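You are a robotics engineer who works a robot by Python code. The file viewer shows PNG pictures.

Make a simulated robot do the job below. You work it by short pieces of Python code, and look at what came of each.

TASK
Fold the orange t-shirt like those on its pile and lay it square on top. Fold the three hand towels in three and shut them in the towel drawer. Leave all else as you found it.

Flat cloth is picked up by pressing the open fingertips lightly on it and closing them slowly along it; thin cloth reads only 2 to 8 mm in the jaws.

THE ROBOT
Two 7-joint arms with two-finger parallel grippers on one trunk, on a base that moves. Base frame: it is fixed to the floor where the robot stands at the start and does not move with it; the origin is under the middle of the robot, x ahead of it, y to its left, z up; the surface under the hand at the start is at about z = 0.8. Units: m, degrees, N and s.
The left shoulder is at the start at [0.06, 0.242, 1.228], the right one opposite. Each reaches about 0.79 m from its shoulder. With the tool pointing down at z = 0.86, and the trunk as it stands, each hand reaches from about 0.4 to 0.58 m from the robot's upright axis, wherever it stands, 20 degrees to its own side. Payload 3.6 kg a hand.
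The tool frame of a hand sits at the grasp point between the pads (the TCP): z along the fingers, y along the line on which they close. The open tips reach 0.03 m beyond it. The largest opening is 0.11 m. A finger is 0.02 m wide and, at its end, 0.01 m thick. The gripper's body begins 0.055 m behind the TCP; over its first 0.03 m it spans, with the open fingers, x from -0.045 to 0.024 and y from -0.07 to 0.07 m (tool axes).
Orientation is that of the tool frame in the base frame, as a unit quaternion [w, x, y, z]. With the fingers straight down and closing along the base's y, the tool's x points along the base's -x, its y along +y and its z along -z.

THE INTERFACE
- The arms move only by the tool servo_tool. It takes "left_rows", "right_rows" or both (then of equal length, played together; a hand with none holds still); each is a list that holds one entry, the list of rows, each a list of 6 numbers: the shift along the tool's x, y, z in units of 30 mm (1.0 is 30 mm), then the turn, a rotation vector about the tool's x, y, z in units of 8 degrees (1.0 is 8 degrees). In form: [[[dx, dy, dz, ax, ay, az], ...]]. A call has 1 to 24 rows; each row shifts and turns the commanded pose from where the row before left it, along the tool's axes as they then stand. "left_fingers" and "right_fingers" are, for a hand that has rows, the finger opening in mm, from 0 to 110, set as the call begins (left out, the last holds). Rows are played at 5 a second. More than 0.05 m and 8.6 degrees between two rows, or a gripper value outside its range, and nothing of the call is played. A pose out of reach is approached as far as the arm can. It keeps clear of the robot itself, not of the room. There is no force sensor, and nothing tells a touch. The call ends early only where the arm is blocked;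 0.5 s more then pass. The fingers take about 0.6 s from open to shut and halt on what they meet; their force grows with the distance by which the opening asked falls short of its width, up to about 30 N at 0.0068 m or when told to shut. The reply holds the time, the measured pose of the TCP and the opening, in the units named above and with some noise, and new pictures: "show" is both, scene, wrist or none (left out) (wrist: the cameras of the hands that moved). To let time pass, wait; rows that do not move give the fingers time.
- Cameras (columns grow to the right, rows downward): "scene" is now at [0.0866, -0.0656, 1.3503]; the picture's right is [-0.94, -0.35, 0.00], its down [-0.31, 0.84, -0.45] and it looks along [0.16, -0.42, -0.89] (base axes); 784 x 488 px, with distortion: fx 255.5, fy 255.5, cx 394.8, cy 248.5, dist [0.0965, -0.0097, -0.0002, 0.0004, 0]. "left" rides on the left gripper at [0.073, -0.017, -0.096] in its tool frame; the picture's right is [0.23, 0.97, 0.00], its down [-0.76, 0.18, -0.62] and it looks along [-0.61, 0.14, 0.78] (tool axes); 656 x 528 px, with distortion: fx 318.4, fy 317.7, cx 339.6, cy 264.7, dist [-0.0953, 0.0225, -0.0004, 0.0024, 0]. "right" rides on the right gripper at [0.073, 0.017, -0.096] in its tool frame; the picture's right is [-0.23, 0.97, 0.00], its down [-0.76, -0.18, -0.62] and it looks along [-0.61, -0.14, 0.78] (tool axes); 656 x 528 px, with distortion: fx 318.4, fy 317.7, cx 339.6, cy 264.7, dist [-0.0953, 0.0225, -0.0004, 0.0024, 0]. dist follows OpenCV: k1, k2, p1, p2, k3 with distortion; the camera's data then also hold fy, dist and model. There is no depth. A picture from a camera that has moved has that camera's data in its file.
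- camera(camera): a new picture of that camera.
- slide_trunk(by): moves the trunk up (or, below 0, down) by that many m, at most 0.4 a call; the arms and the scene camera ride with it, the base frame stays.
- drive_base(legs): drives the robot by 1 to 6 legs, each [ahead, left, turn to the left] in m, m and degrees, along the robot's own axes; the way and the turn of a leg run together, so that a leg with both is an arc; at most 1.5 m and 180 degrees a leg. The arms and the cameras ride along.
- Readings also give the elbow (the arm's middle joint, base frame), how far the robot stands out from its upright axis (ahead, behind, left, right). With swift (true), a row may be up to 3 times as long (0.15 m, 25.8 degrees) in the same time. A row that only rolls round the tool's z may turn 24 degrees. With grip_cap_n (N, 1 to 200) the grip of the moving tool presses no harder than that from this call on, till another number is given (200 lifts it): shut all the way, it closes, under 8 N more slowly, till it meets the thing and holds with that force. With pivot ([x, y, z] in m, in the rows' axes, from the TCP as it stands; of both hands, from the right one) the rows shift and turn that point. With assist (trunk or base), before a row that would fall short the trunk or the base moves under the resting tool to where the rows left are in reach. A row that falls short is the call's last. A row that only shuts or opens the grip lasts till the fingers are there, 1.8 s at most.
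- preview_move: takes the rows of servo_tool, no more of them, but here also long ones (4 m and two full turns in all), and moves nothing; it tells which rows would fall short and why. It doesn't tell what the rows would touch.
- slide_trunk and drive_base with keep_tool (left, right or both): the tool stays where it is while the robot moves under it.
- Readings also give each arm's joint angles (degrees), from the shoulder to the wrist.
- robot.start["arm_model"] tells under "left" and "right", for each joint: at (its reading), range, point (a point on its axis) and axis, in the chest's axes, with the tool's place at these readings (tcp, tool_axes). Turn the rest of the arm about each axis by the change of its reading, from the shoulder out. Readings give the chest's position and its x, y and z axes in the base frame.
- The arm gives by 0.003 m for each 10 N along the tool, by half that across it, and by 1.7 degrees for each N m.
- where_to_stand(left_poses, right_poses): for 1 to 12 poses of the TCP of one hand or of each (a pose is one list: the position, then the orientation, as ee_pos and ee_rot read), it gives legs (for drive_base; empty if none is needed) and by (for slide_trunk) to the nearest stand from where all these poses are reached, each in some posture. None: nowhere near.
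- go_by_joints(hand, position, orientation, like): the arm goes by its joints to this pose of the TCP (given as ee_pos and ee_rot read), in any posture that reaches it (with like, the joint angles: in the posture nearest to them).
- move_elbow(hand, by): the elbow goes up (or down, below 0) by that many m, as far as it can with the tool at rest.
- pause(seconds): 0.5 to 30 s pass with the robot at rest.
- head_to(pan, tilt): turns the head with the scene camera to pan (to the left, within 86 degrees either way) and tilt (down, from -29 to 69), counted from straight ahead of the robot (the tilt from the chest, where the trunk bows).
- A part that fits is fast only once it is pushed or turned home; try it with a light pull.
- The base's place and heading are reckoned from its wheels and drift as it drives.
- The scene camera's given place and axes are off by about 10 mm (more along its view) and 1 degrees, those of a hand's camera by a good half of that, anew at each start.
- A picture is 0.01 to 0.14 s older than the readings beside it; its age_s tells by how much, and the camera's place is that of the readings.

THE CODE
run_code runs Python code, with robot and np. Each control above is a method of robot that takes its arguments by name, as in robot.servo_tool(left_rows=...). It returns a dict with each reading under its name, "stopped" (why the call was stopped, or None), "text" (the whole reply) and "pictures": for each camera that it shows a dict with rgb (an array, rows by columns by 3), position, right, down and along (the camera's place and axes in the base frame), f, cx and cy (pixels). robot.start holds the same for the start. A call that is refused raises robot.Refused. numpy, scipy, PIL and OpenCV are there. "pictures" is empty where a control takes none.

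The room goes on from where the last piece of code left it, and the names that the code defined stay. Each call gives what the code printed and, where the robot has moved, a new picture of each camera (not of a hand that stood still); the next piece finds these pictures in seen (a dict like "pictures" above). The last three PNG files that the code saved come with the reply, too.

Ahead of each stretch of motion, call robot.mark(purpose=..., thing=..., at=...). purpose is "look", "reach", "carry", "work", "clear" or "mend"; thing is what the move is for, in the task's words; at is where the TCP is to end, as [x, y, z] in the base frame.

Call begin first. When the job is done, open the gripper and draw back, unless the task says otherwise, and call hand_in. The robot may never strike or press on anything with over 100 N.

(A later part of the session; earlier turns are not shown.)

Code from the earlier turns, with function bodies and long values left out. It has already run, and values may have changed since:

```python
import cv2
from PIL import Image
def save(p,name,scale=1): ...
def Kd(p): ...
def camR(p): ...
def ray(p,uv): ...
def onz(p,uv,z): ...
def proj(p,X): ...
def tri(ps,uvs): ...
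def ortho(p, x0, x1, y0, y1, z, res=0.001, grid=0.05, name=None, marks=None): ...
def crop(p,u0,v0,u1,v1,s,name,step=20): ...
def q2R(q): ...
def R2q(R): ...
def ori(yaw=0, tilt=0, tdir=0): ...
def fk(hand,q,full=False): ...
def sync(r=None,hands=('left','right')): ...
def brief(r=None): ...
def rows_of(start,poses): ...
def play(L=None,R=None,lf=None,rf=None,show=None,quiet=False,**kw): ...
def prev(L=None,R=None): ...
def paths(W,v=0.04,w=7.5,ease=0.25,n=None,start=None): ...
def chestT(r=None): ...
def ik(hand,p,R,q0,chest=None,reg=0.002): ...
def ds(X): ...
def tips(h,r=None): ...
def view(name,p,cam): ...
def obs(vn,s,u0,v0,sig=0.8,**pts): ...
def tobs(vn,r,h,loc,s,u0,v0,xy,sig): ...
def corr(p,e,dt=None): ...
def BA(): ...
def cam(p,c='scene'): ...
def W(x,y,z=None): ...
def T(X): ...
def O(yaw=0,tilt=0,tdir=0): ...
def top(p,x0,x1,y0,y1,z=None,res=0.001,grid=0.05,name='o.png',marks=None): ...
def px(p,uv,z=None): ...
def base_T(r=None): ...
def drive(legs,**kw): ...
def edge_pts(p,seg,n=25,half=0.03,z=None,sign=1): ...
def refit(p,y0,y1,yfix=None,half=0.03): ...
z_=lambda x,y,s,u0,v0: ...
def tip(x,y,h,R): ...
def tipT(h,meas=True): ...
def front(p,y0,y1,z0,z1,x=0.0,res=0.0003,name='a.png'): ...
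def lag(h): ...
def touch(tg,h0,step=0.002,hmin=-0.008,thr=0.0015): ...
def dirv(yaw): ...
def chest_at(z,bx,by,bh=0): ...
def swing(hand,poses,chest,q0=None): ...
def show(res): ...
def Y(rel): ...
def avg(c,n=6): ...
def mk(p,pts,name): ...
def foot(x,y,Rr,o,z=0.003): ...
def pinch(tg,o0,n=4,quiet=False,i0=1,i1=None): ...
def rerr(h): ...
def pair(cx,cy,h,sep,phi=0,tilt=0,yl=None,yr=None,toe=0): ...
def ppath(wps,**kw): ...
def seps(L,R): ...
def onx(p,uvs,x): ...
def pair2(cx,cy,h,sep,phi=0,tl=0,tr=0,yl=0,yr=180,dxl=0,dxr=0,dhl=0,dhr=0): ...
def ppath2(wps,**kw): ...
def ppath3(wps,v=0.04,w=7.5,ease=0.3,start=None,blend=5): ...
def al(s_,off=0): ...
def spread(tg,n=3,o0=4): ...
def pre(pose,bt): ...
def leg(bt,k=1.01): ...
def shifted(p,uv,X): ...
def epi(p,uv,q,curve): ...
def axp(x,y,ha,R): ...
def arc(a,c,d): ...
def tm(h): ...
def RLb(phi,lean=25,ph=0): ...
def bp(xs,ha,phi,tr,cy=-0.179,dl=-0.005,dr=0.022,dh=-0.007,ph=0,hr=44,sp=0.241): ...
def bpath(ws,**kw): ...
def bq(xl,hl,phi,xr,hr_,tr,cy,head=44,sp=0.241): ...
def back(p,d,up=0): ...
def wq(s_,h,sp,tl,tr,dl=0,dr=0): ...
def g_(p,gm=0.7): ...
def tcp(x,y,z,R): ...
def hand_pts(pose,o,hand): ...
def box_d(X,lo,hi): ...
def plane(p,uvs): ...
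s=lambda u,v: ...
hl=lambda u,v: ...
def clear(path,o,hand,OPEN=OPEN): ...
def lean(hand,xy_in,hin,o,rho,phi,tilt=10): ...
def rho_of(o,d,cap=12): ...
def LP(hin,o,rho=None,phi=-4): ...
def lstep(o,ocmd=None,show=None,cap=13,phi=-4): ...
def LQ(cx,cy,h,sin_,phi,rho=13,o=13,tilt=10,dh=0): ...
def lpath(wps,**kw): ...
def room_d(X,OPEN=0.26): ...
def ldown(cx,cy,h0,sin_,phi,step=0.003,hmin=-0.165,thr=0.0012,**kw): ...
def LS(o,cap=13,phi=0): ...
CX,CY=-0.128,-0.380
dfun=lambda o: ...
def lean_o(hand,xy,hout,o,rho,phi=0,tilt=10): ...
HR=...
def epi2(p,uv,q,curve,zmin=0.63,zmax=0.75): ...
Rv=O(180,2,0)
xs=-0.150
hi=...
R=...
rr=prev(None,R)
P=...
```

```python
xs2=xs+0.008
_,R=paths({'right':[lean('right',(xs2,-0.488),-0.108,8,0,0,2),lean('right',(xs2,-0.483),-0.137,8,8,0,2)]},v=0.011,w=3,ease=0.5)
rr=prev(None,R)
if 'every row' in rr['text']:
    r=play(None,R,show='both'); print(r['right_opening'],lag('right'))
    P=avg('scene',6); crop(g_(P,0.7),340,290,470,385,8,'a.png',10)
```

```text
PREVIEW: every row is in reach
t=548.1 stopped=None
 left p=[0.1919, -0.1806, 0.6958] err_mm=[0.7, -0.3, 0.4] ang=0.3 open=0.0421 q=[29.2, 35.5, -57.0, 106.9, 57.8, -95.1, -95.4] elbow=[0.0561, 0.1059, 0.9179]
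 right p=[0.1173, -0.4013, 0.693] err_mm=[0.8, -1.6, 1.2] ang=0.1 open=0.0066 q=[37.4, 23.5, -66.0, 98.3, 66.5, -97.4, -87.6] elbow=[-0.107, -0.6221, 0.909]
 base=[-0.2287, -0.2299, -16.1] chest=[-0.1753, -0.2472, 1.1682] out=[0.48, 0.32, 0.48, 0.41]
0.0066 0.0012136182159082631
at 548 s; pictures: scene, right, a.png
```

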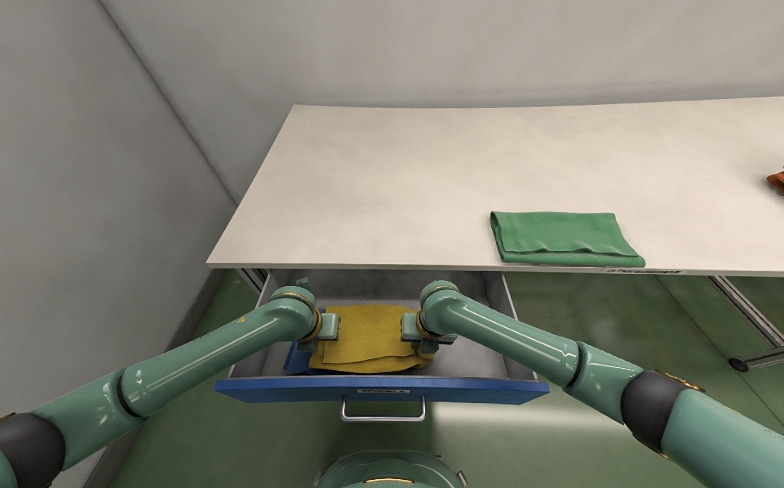

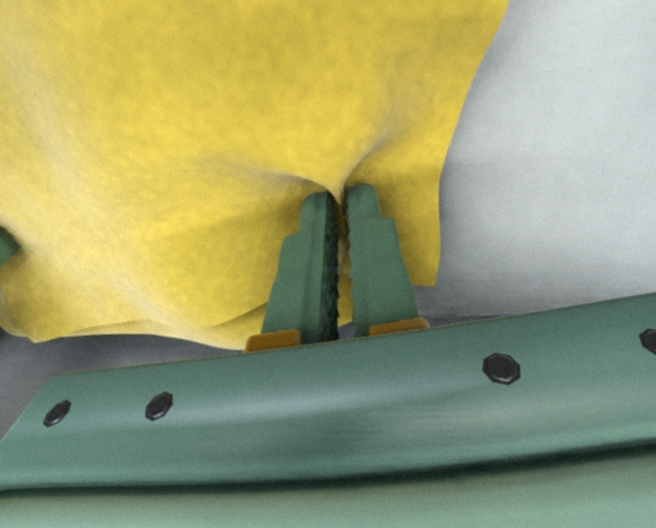

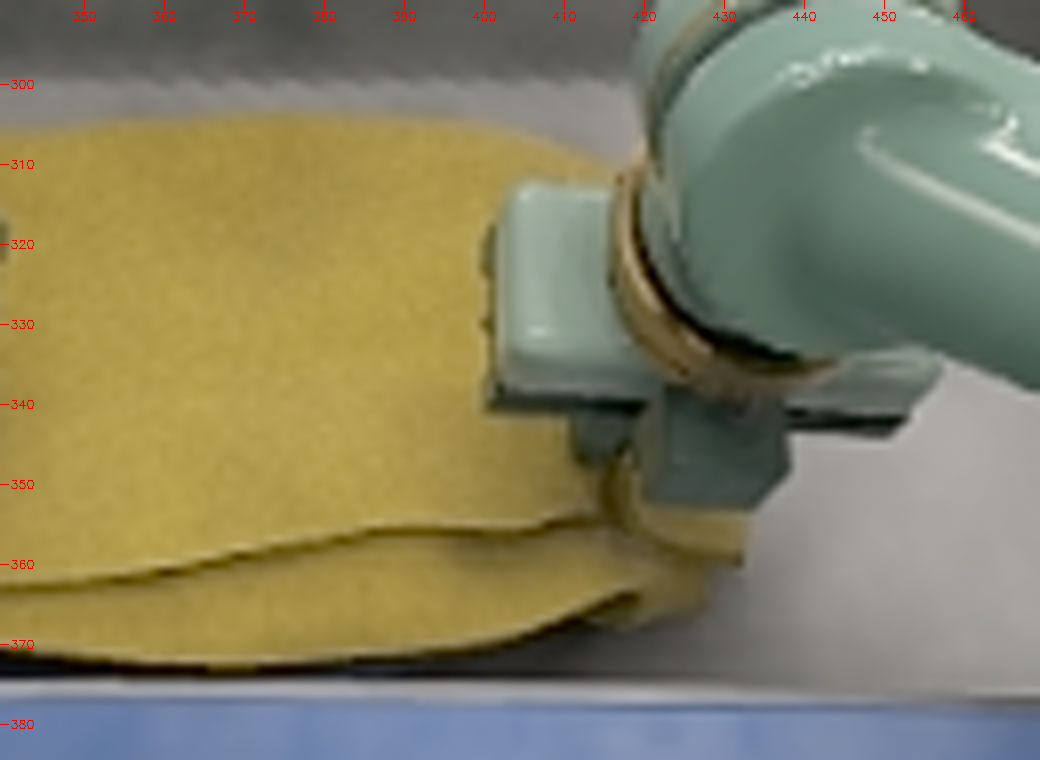

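```python
L,R=paths({'left':[lean('left',(CX,-0.293),-0.112,42,2,0),lean('left',(CX,-0.32),-0.105,42,1,0),lean('left',(CX,-0.36),-0.105,42,0,0),lean('left',(CX,-0.362),-0.11,42,0,0),lean('left',(CX,-0.362),-0.118,42,0,0),lean('left',(CX,-0.362),-0.128,42,0,0)],
           'right':[lean('right',(xs2,-0.481),-0.105,8,4,0,2),lean('right',(xs2,-0.492),-0.074,8,-4,0,2),lean('right',(xs2,-0.527),-0.076,8,-10,0,2),lean('right',(xs2,-0.528),-0.102,8,-10,0,2),lean('right',(xs2,-0.505),-0.120,8,-6,0,2),lean('right',(xs2,-0.484),-0.134,8,2,0,2)]},v=0.013,w=3.5,ease=0.3)
print(len(L)); rr=prev(L,R); clear(R,0.008,'right')
print(min(np.linalg.norm(hand_pts(a,0.042,'left')[:,None]-hand_pts(b,0.008,'right')[None],axis=2).min() for a,b in zip(L,R)))
```

```text
19
PREVIEW: every row is in reach
right {'table': (np.float64(0.041), 1), 'front': (np.float64(0.038), 0), 'sideL': (np.float64(0.291), 18), 'sideR': (np.float64(0.117), 12), 'bar': (np.float64(0.111), 18)}
0.01118850981868196
at 548 s; pictures: scene
```

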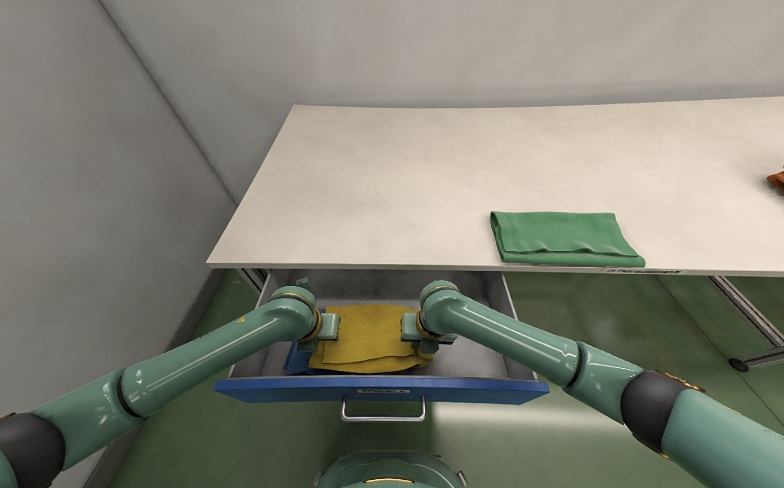

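```python
r=play(L,R,show='both'); print(r['right_opening'],lag('left'),lag('right'))
P=avg('scene',6); crop(g_(P,0.7),270,290,470,385,5,'a.png',10); crop(g_(P,0.7),380,320,460,385,12,'b.png',10)
```

```text
t=552.4 stopped=None
 left p=[0.1719, -0.2492, 0.7037] err_mm=[0.9, -0.3, 0.4] ang=0.1 open=0.0421 q=[33.5, 23.5, -62.6, 102.9, 57.4, -107.2, -84.2] elbow=[0.066, 0.04, 0.9001]
 right p=[0.1177, -0.3985, 0.6971] err_mm=[0.6, -0.8, 1.1] ang=0.1 open=0.0043 q=[39.8, 20.7, -68.7, 97.3, 68.0, -106.1, -80.6] elbow=[-0.0911, -0.6108, 0.91]
 base=[-0.2287, -0.2299, -16.1] chest=[-0.1751, -0.2472, 1.1681] out=[0.48, 0.32, 0.41, 0.39]
0.0043 0.00041928563296433907 0.0011016397494001406
at 552 s; pictures: scene, right, left, a.png, b.png
```

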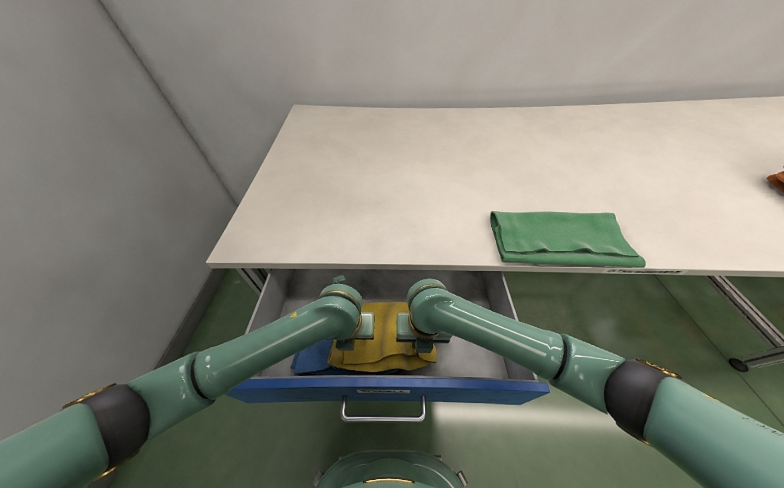

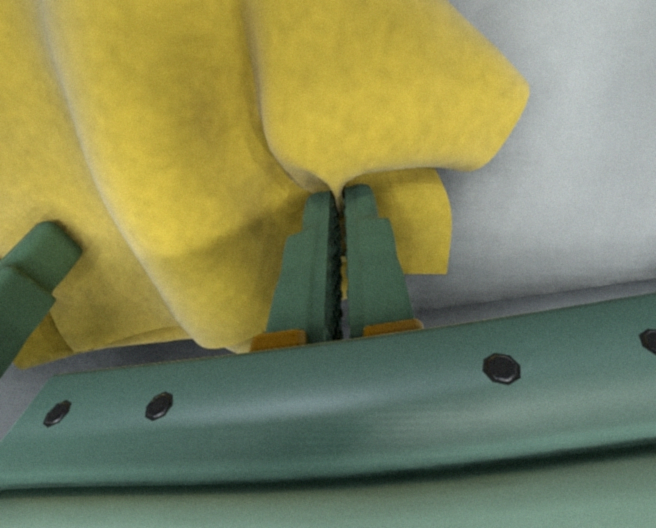

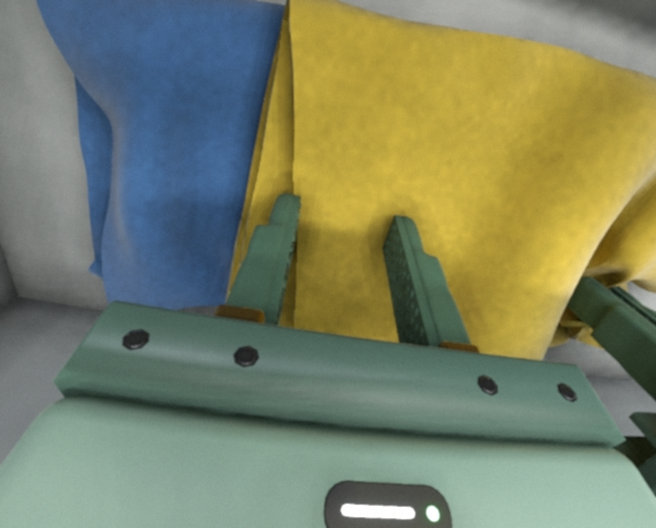

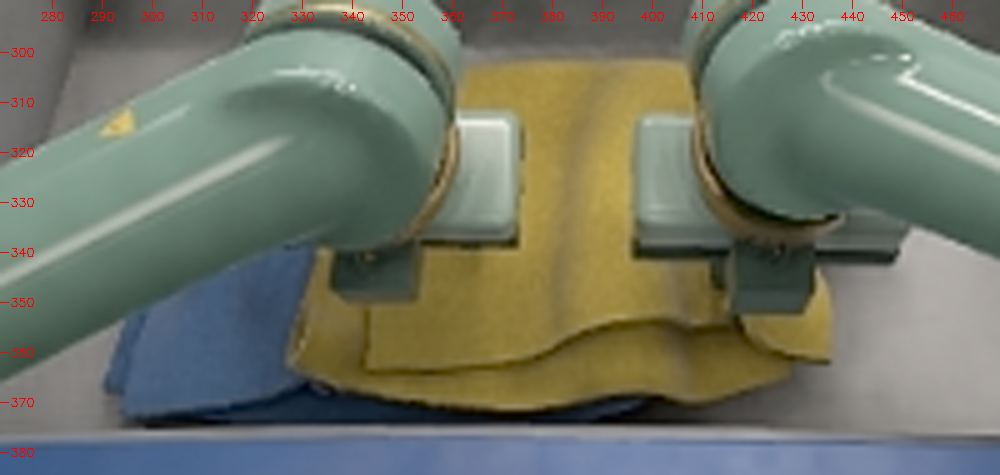

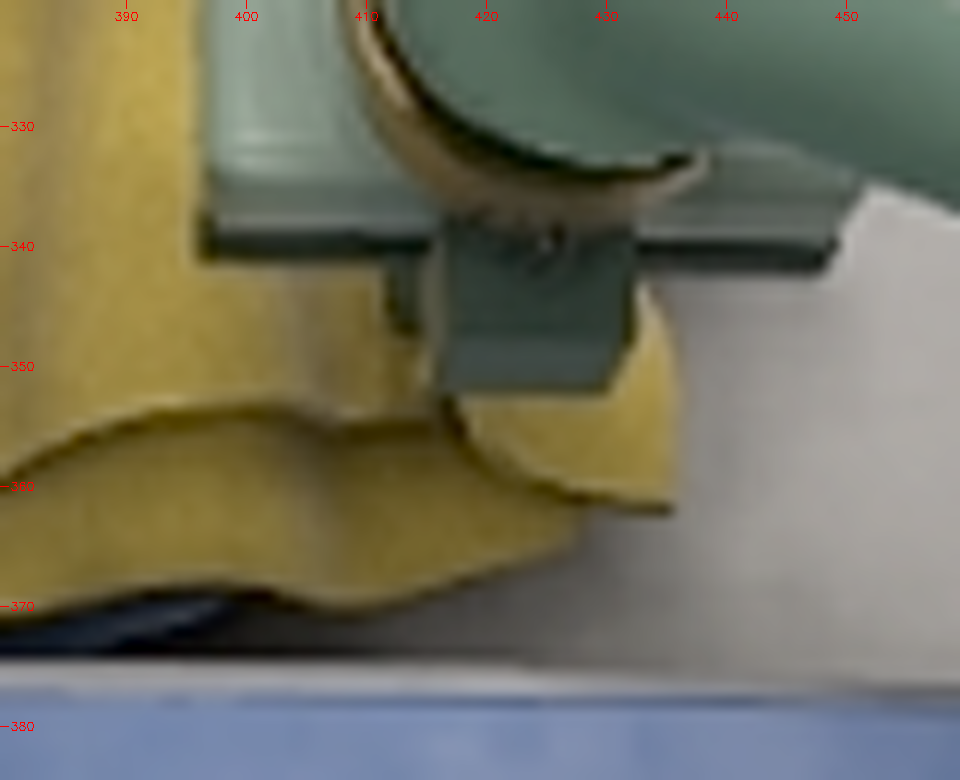

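```python
hl_=-0.135
r=play([lean('left',(CX,-0.362),hl_,42,3,0)]*2,[lean('right',(xs2,-0.484),-0.138,8,6,0,2)]*2,quiet=True); print(lag('left'),lag('right'))
if lag('left')<0.0009: hl_-=0.003
L,_=paths({'left':[lean('left',(CX,-0.352),hl_,42,3,0),lean('left',(CX,-0.316),hl_,42,3,0)]},v=0.009,ease=0.3)
r=play(L,None,show='both'); print(r['right_opening'],lag('left'),lag('right'))
P=avg('scene',6); crop(g_(P,0.7),270,290,470,385,5,'a.png',10); crop(g_(P,0.7),380,320,460,385,12,'b.png',10)
```

```text
0.0010205098392488399 0.002574279417362879
t=554.9 stopped=None
 left p=[0.1847, -0.2046, 0.6961] err_mm=[0.3, -1.3, 1.2] ang=0.3 open=0.0422 q=[30.8, 32.1, -59.5, 105.8, 57.1, -97.0, -92.2] elbow=[0.06, 0.087, 0.912]
 right p=[0.1166, -0.4, 0.6927] err_mm=[0.1, -0.3, 1.5] ang=0.2 open=0.0043 q=[38.4, 22.7, -67.5, 98.0, 66.6, -99.8, -85.2] elbow=[-0.1009, -0.6191, 0.9099]
 base=[-0.2287, -0.2299, -16.1] chest=[-0.1755, -0.2476, 1.1685] out=[0.48, 0.32, 0.46, 0.41]
0.0043 0.0012205098392489289 0.0014742794173628893
at 555 s; pictures: scene, right, left, a.png, b.png
```

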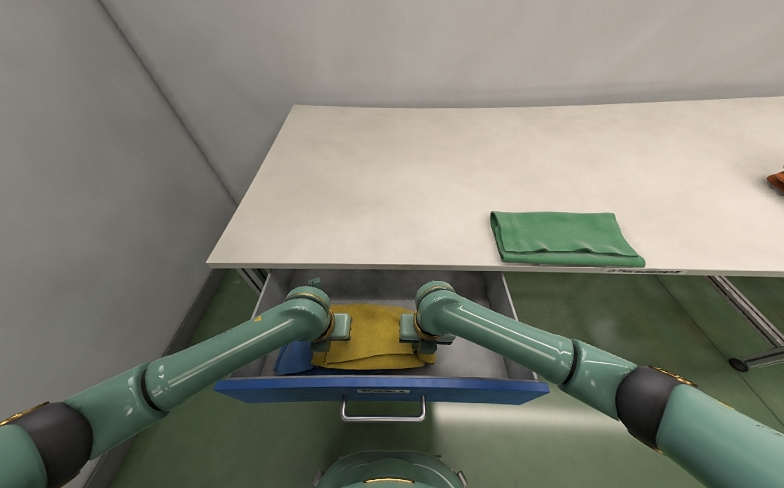

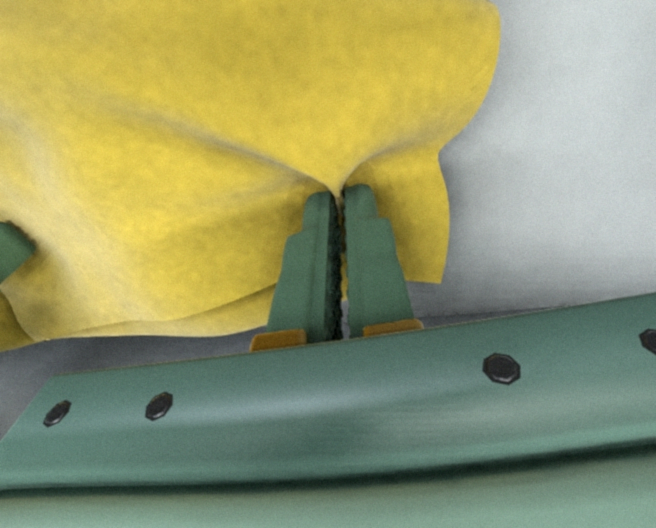

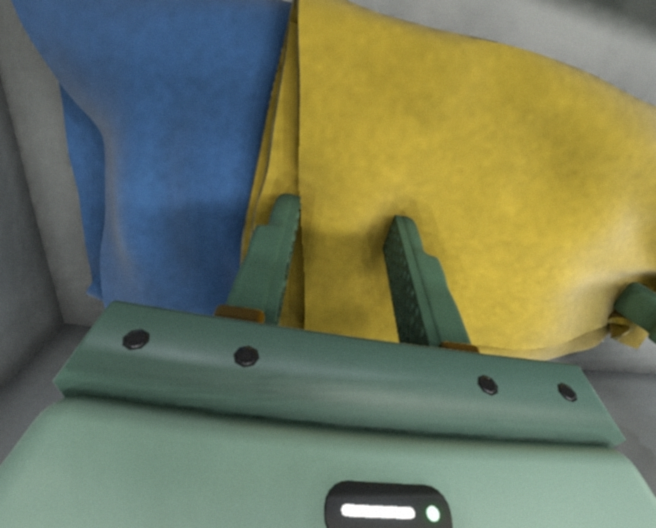

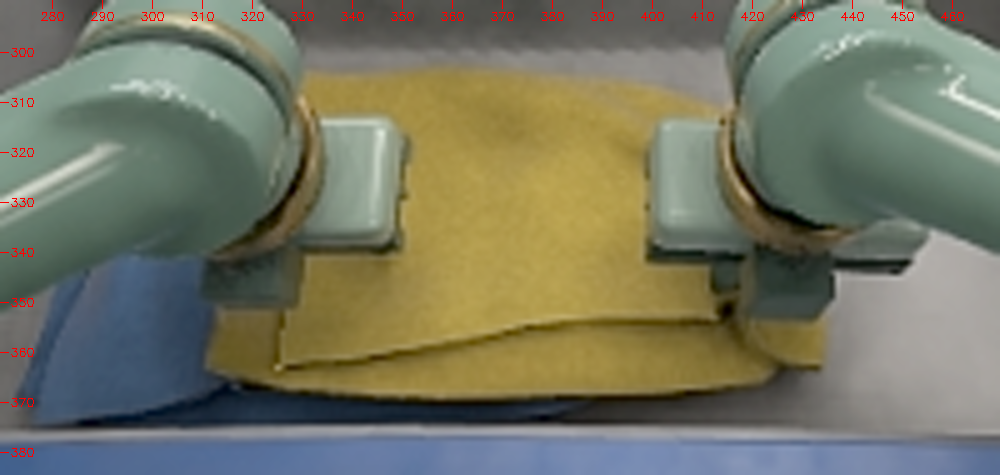

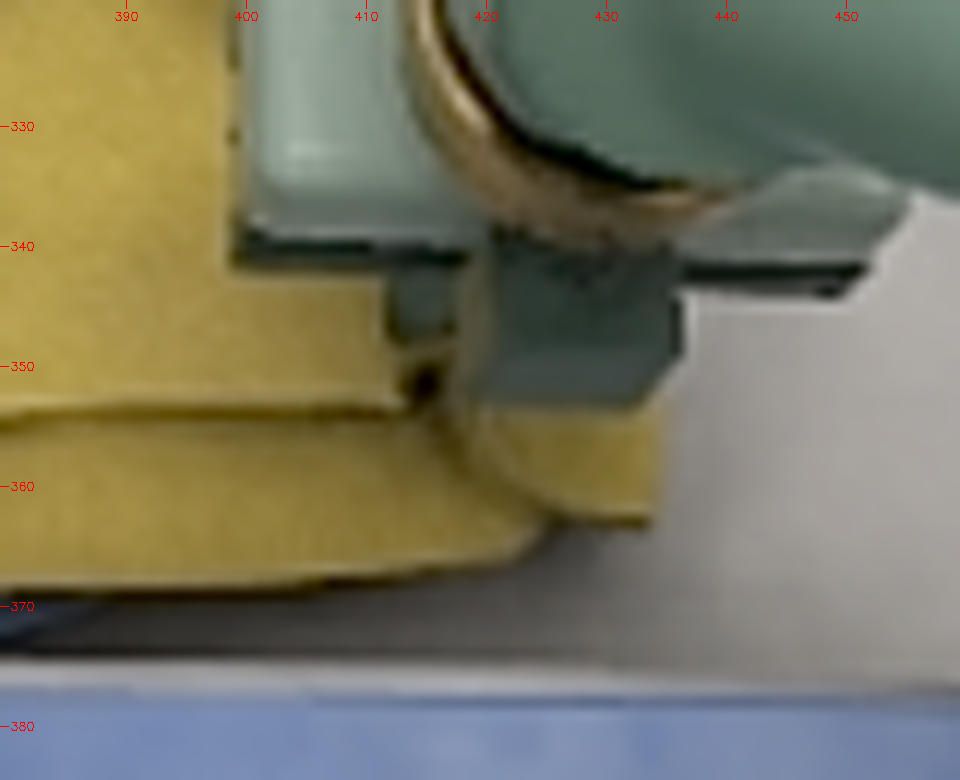

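```python
robot.mark(purpose='clear',thing='yellow hand towel (let go, spreading its end)',at=[float(v) for v in lean('right',(xs2,-0.484),-0.137,42,17,0,2)[0]])
for o,rho in ((17,11),(30,16),(42,18)):
    r=play(None,[lean('right',(xs2,-0.484),-0.137,o,rho,0,2)],rf=o,quiet=True,show='both'); print(r['right_opening'],lag('right'))
P=avg('scene',6); crop(g_(P,0.7),380,320,460,385,12,'b.png',10)
```

```text
0.0173 0.0008960503898527428
0.0302 0.0004434685107477243
0.0413 0.0033711321358602664
at 557 s; pictures: scene, right, b.png
```

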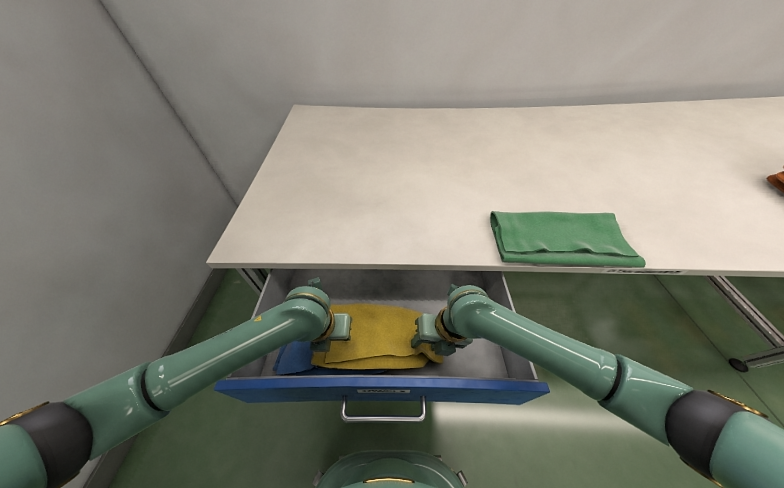

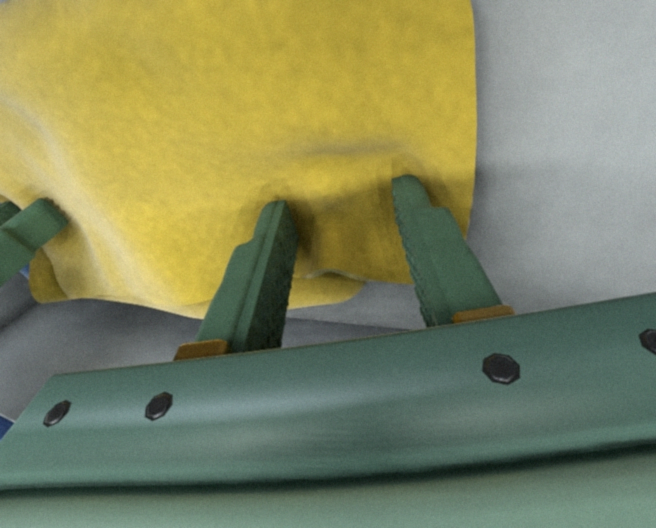

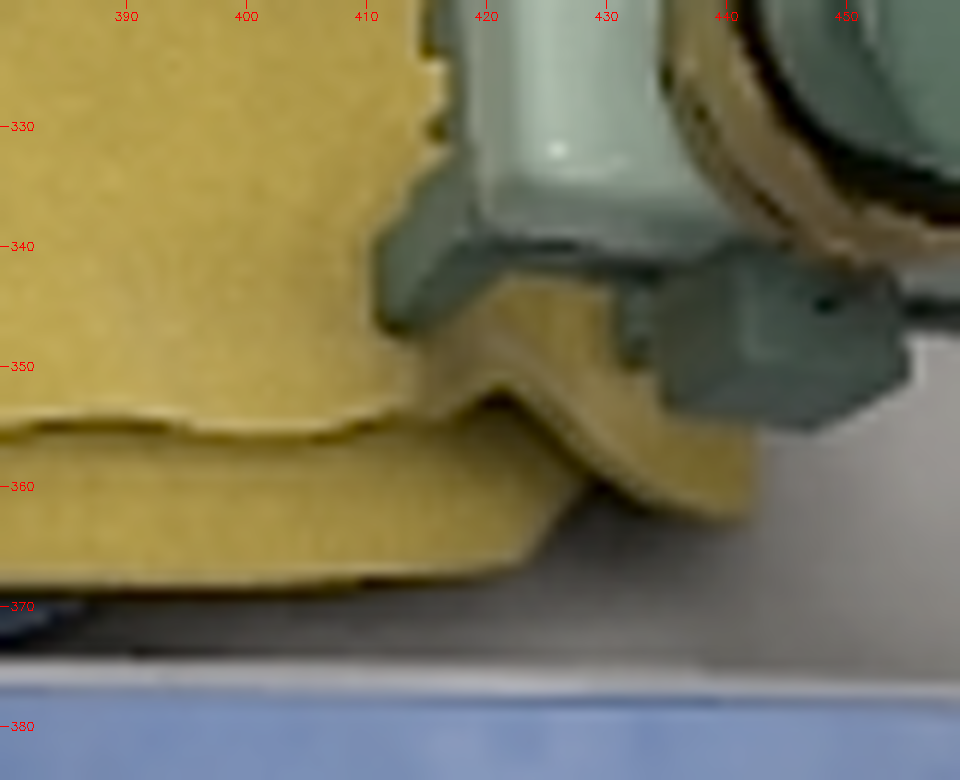

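```python
GC=(0.084,-0.843); BT=(-0.522,-0.77,0)
q=LQ(*GC,0.08,0.125,0,3,70)
eL,eR=pre(q[0],BT),pre(q[1],BT)
robot.mark(purpose='reach',thing='green hand towel',at=[float(v) for v in LQ(*GC,0.011,0.125,0,3,70)[1][0]])
m1=LQ(-0.112,-0.44,0.0,0.16,0,4,60); m2=LQ(-0.03,-0.475,0.08,0.135,0,3,70)
L,R=paths({'left':[lean('left',(CX,-0.318),-0.095,42,3,0),m1[0],m2[0],eL],'right':[lean('right',(xs2+0.003,-0.486),-0.095,42,14,0,4),m1[1],m2[1],eR]},v=0.04,ease=0.5)
print(len(L)); rr=prev(L,R); clear(L,0.07,'left'); clear(R,0.07,'right')
if 'every row' in rr['text']:
    r=play(L,R,show='scene')
    P=avg('scene',8); crop(g_(P,0.7),250,285,490,390,4,'a.png',10)
    top(g_(P,0.7),-0.24,0.0,-0.68,-0.12,z=0.665,res=0.0005,grid=0.02,name='b.png')
```

```text
14
PREVIEW: every row is in reach
left {'table': (np.float64(0.045), 0), 'front': (np.float64(0.039), 0), 'sideL': (np.float64(0.082), 0), 'sideR': (np.float64(0.287), 13), 'bar': (np.float64(0.118), 0)}
right {'table': (np.float64(0.042), 0), 'front': (np.float64(0.037), 0), 'sideL': (np.float64(0.333), 1), 'sideR': (np.float64(0.089), 0), 'bar': (np.float64(0.121), 0)}
t=560.7 stopped=None
 left p=[0.358, -0.3671, 0.9101] err_mm=[0.9, -0.4, 1.0] ang=0.2 open=0.0421 q=[70.9, 2.0, -50.9, 65.5, 82.7, -121.1, -93.3] elbow=[0.1788, -0.1091, 1.0318]
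 right p=[0.2999, -0.5684, 0.9098] err_mm=[0.5, -1.8, 0.7] ang=0.2 open=0.0422 q=[69.6, 25.0, -52.6, 78.9, 93.7, -118.1, -100.1] elbow=[-0.0009, -0.6632, 1.0352]
 base=[-0.2288, -0.2299, -16.1] chest=[-0.1753, -0.2475, 1.1686] out=[0.68, 0.32, 0.31, 0.43]
at 561 s; pictures: scene, right, left, a.png, b.png
```

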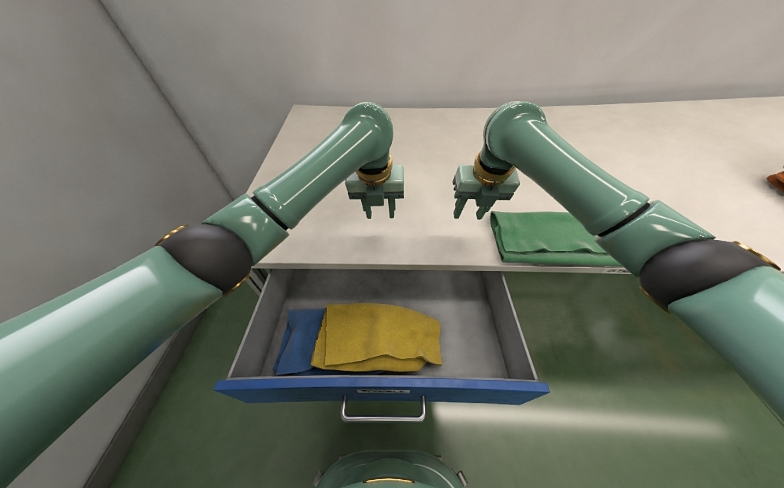

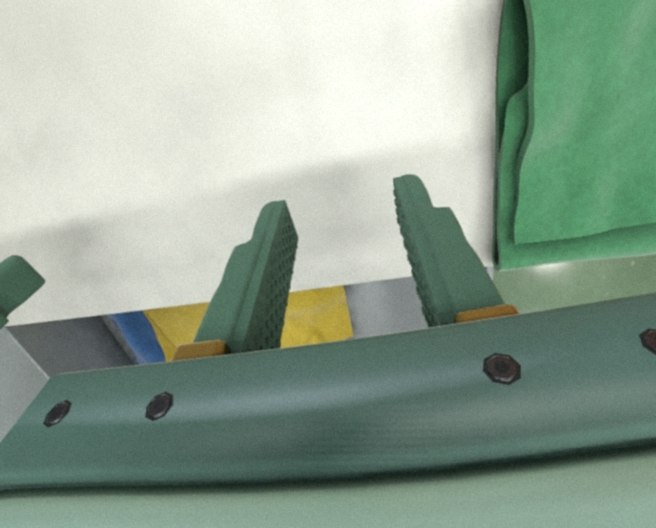

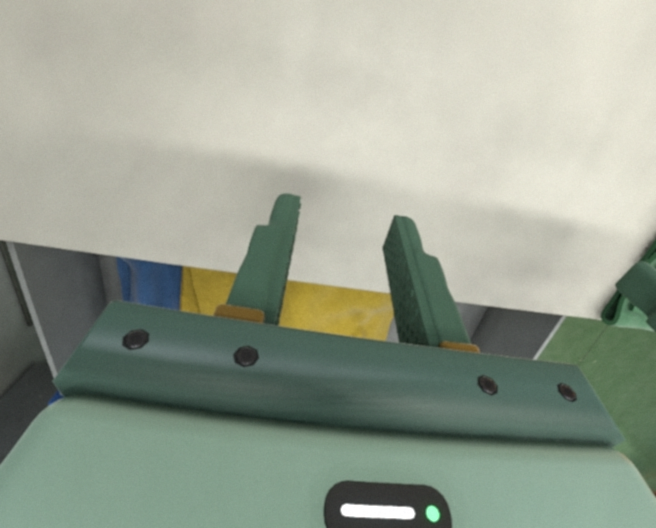

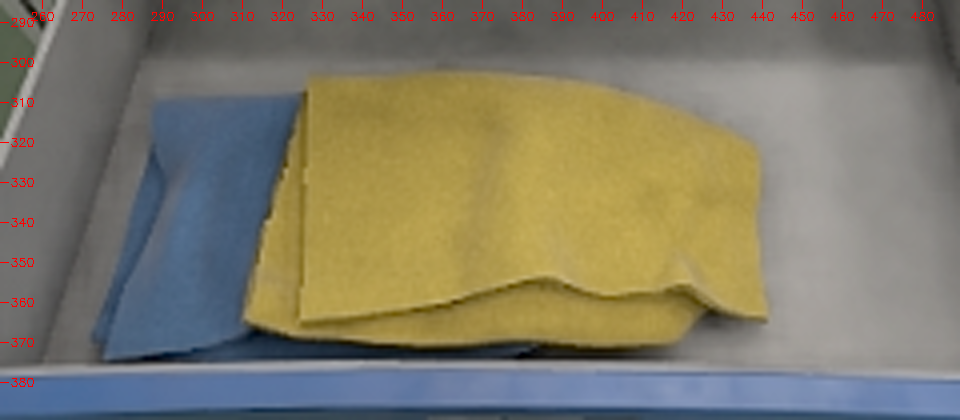

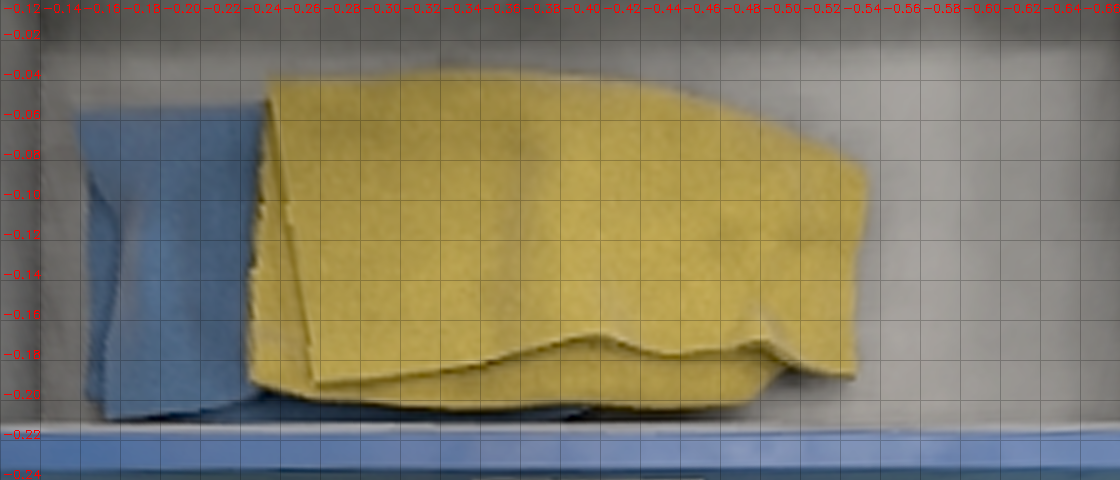

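```python
for z in (0.648,0.655,0.665):
    a=px(HR,[(373,75),(366,262)],z); print('earlier',z,a.tolist(),np.linalg.norm(a[0]-a[1]).round(3))
    a=px(P,[(439,321),(441,364.5)],z); print('now    ',z,a.tolist(),np.linalg.norm(a[0]-a[1]).round(3))
H3=cam(seen['right'],'right') if 'right' in seen else None
P=avg('scene',16)
im=g_(P,0.8); crop(im,370,295,460,380,11,'a.png',10)
g=cv2.cvtColor(P['rgb'],cv2.COLOR_RGB2GRAY).astype(float)[295:380,300:460]
g=np.clip((g-np.percentile(g,15))/(np.percentile(g,99)-np.percentile(g,15)),0,1)
Image.fromarray((cv2.resize(g,None,fx=7,fy=7,interpolation=cv2.INTER_CUBIC).clip(0,1)*255).astype(np.uint8)).save('b.png')
```

```text
earlier 0.648 [[-0.0755, -0.539, 0.648], [-0.1947, -0.5142, 0.648]] 0.122
now     0.648 [[-0.0771, -0.5566, 0.648], [-0.1838, -0.5496, 0.648]] 0.107
earlier 0.655 [[-0.0759, -0.5408, 0.655], [-0.1908, -0.517, 0.655]] 0.117
now     0.655 [[-0.0801, -0.5552, 0.655], [-0.1856, -0.5483, 0.655]] 0.106
earlier 0.665 [[-0.0764, -0.5435, 0.665], [-0.1852, -0.5209, 0.665]] 0.111
now     0.665 [[-0.0843, -0.5534, 0.665], [-0.1882, -0.5465, 0.665]] 0.104
at 561 s; pictures: a.png, b.png
```

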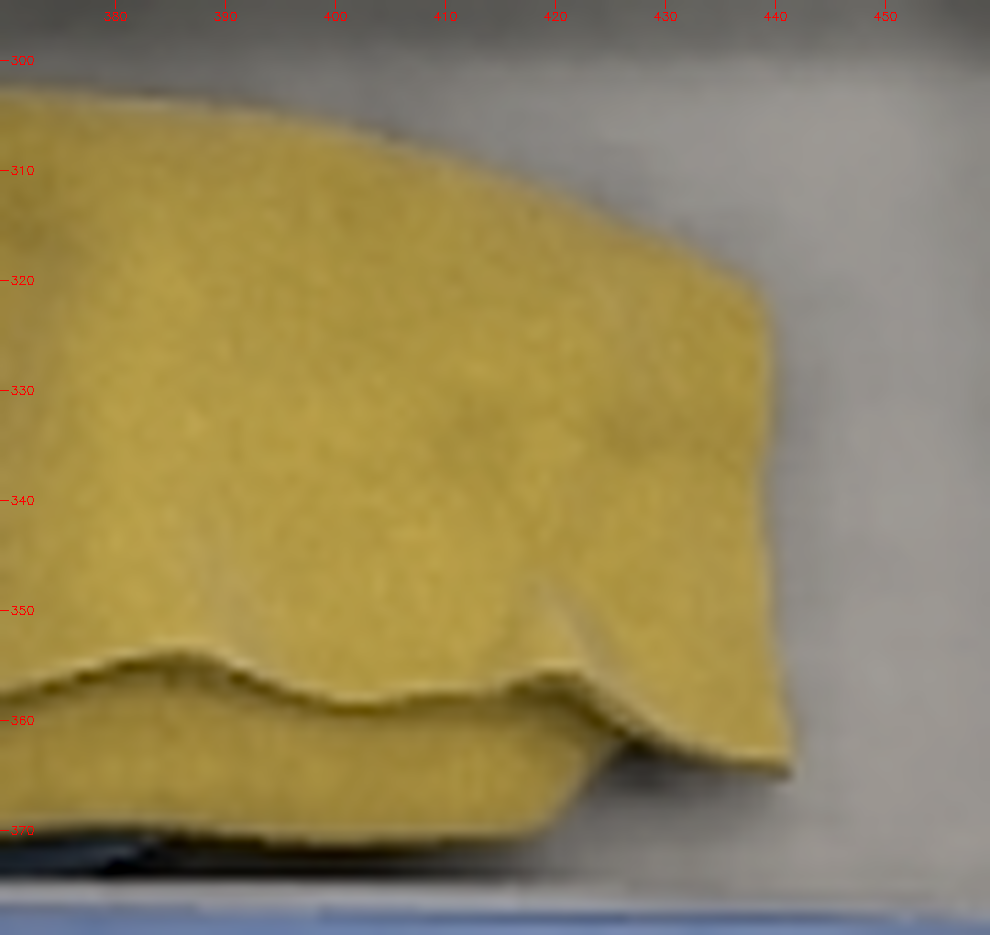

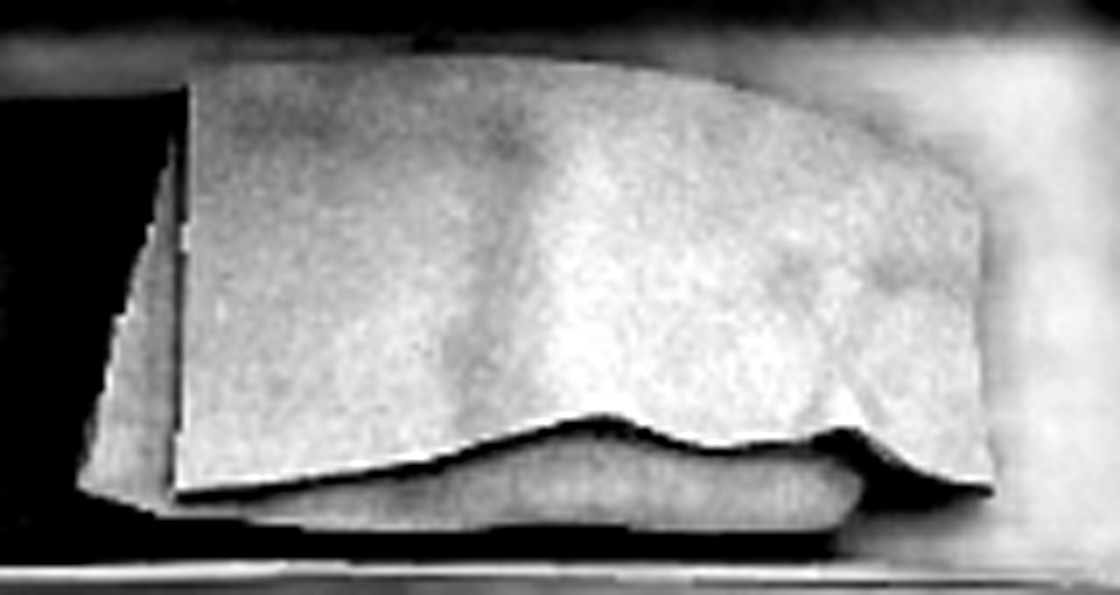

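```python
P_prev=P
r=drive(leg(BT))
P=avg('scene',8); HL=avg('left',4); HR=avg('right',4)
crop(g_(P,0.8),150,280,330,400,6,'a.png',10)
```

```text
t=563.3 stopped=None
 left p=[0.2679, -0.6832, 0.9088] err_mm=[0.0, 0.0, 0.0] ang=0.0 open=0.0421 q=[70.7, 2.2, -50.9, 65.8, 82.5, -121.0, -93.4] elbow=[0.087, -0.426, 1.031]
 right p=[0.2112, -0.885, 0.9091] err_mm=[0.0, 0.0, 0.0] ang=0.0 open=0.0422 q=[69.5, 25.0, -52.6, 79.1, 93.5, -118.0, -100.1] elbow=[-0.09, -0.9819, 1.0348]
 base=[-0.3275, -0.5559, -15.3] chest=[-0.2656, -0.5672, 1.1683] out=[0.68, 0.32, 0.31, 0.43]
base in table frame [-0.525  -0.7711  1.0703]
at 563 s; pictures: scene, right, left, a.png
```

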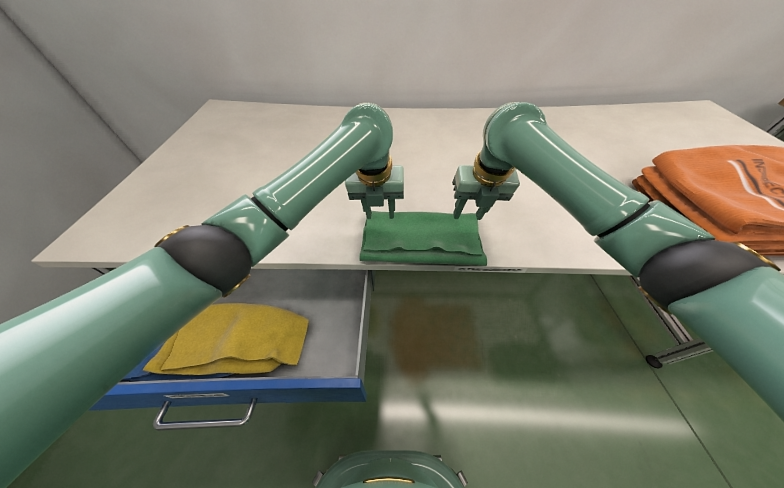

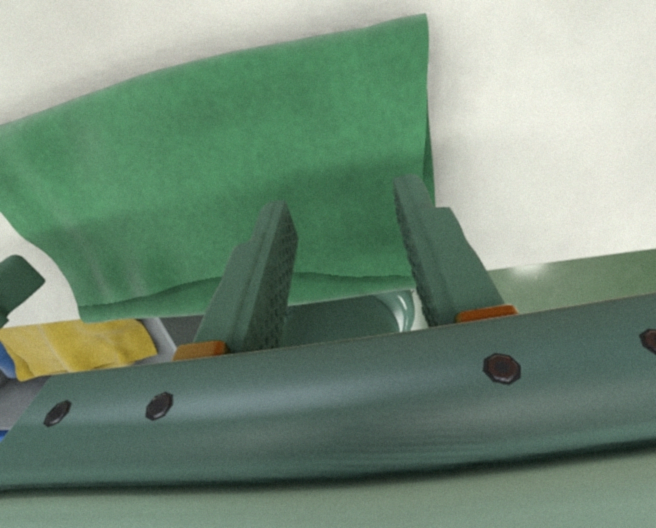

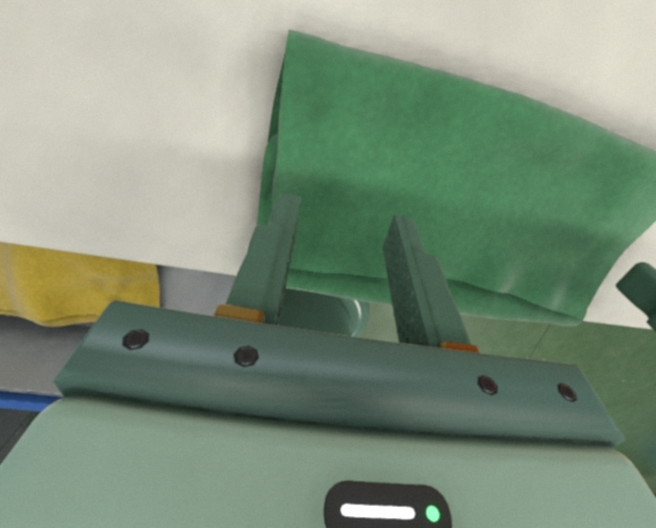

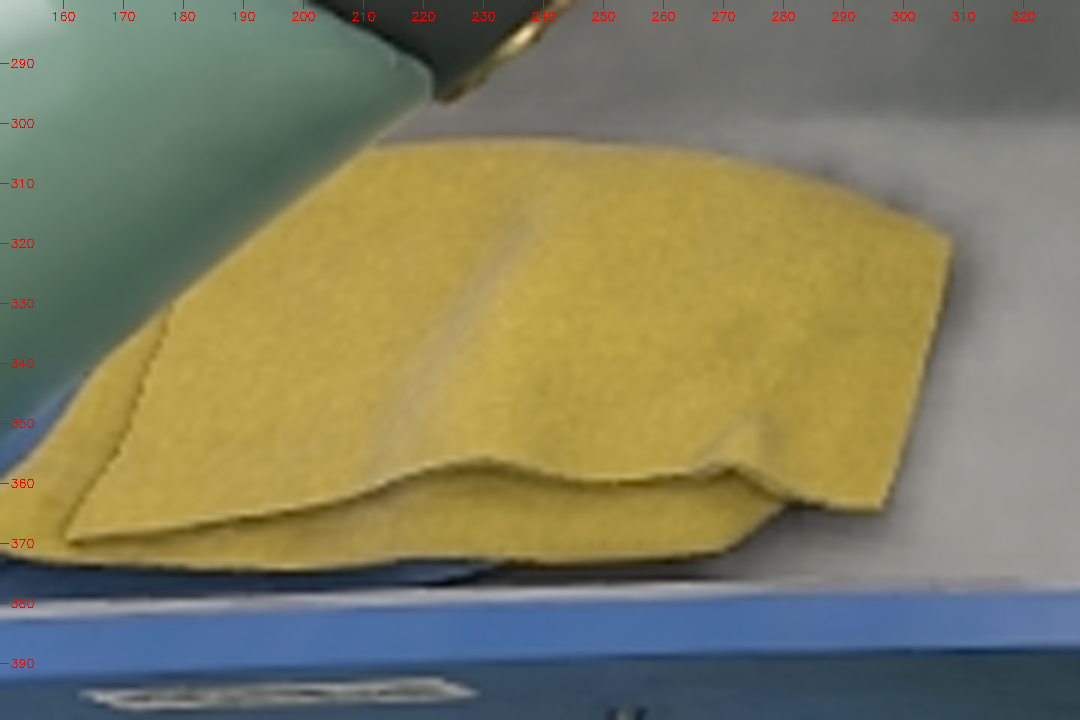

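```python
e=edge_pts(P,[(0,-0.02),(0,-1.6)],n=100,half=0.022); print(np.round(e[::4],4).tolist())
crop(P,340,365,385,410,14,'c.png',5)
print(px(P,[(32,262)],0.8))
top(g_(HL,0.7),-0.02,0.2,-0.84,-0.62,z=0.812,res=0.0003,grid=0.02,name='a.png')
top(g_(HR,0.7),-0.02,0.2,-1.06,-0.84,z=0.812,res=0.0003,grid=0.02,name='b.png')
```

```text
[[-0.0025, -0.02], [-0.0025, -0.0838], [-0.002, -0.1477], [0.0005, -0.4988], [0.0005, -0.5626], [0.0, -0.6265], [0.0015, -0.9935], [0.0025, -1.0574], [0.0025, -1.1212], [0.003, -1.1851], [0.0025, -1.2489]]
[[-0.005   0.0059  0.8   ]]
at 563 s; pictures: c.png, a.png, b.png
```

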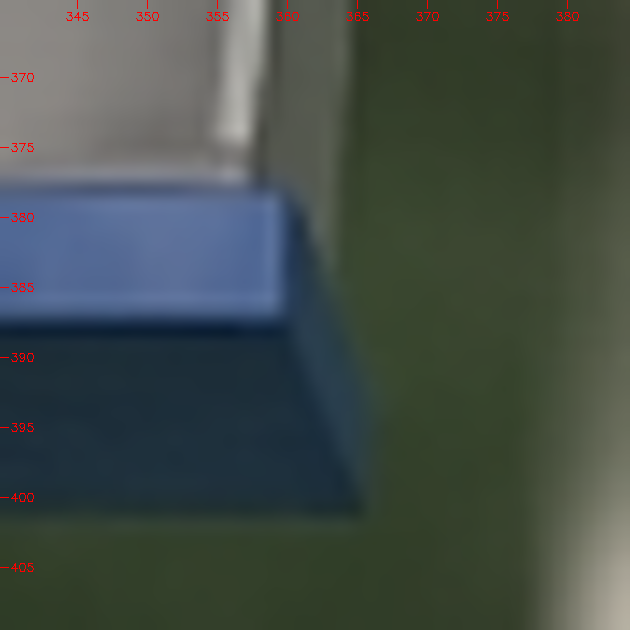

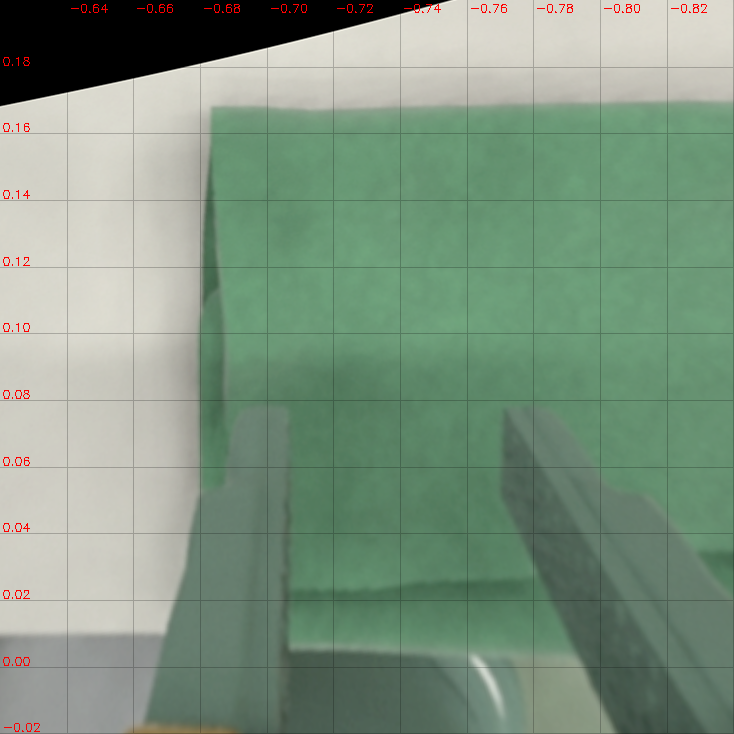

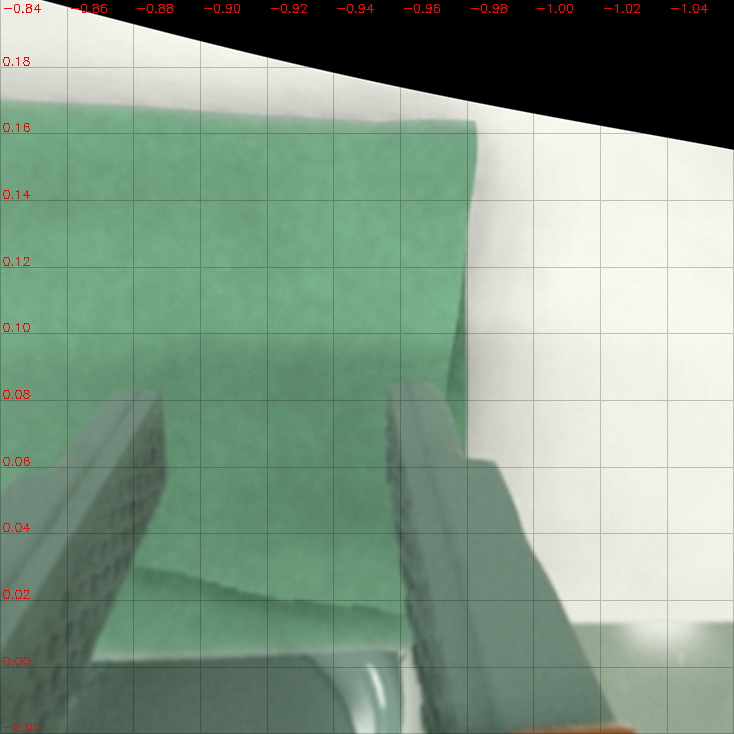

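```python
IN={'left':(0.084,-0.7615),'right':(0.084,-0.8995)}; HIN={'left':0.0095,'right':0.0088}; DD={'left':0.005,'right':0.006}
def LS(o,cap=13,phi=0): return [lean(h,IN[h],HIN[h],o,rho_of(o,DD[h],cap),phi) for h in('left','right')]
a1=[lean(h,IN[h],0.045,70,rho_of(70,DD[h]),0) for h in('left','right')]; a2=LS(70)
L,R=paths({'left':[a1[0],a2[0]],'right':[a1[1],a2[1]]},v=0.016,ease=0.7)
st=[LS(o) for o in (56,42,28,18,13)]
rr=prev(L+[s[0] for s in st],R+[s[1] for s in st])
if 'every row' in rr['text']:
    r=play(L+L[-1:],R+R[-1:],lf=70,rf=70,show='both'); print(lag('left'),lag('right'),rerr('left'),rerr('right'))
    HL=avg('left',4); HR=avg('right',4)
    crop(g_(HL,0.7),190,60,370,320,4,'a.png'); crop(g_(HR,0.7),370,60,550,320,4,'b.png')
```

```text
PREVIEW: every row is in reach
t=565.4 stopped=None
 left p=[0.2659, -0.6762, 0.8419] err_mm=[-0.4, 0.6, 3.7] ang=0.3 open=0.0700 q=[65.2, 2.8, -53.2, 62.1, 73.7, -108.4, -102.3] elbow=[0.074, -0.4192, 1.0041]
 right p=[0.2039, -0.8886, 0.8427] err_mm=[0.1, 1.1, 5.7] ang=0.5 open=0.0702 q=[62.5, 24.9, -52.5, 76.3, 83.7, -107.1, -107.5] elbow=[-0.106, -0.976, 1.0041]
 base=[-0.3275, -0.5556, -15.3] chest=[-0.2673, -0.5658, 1.1688] out=[0.68, 0.32, 0.31, 0.43]
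0.0036770456737243995 0.005702495966672716 [0.17 0.22 0.13] [-0.52  0.13  0.07]
at 565 s; pictures: scene, right, left, a.png, b.png
```

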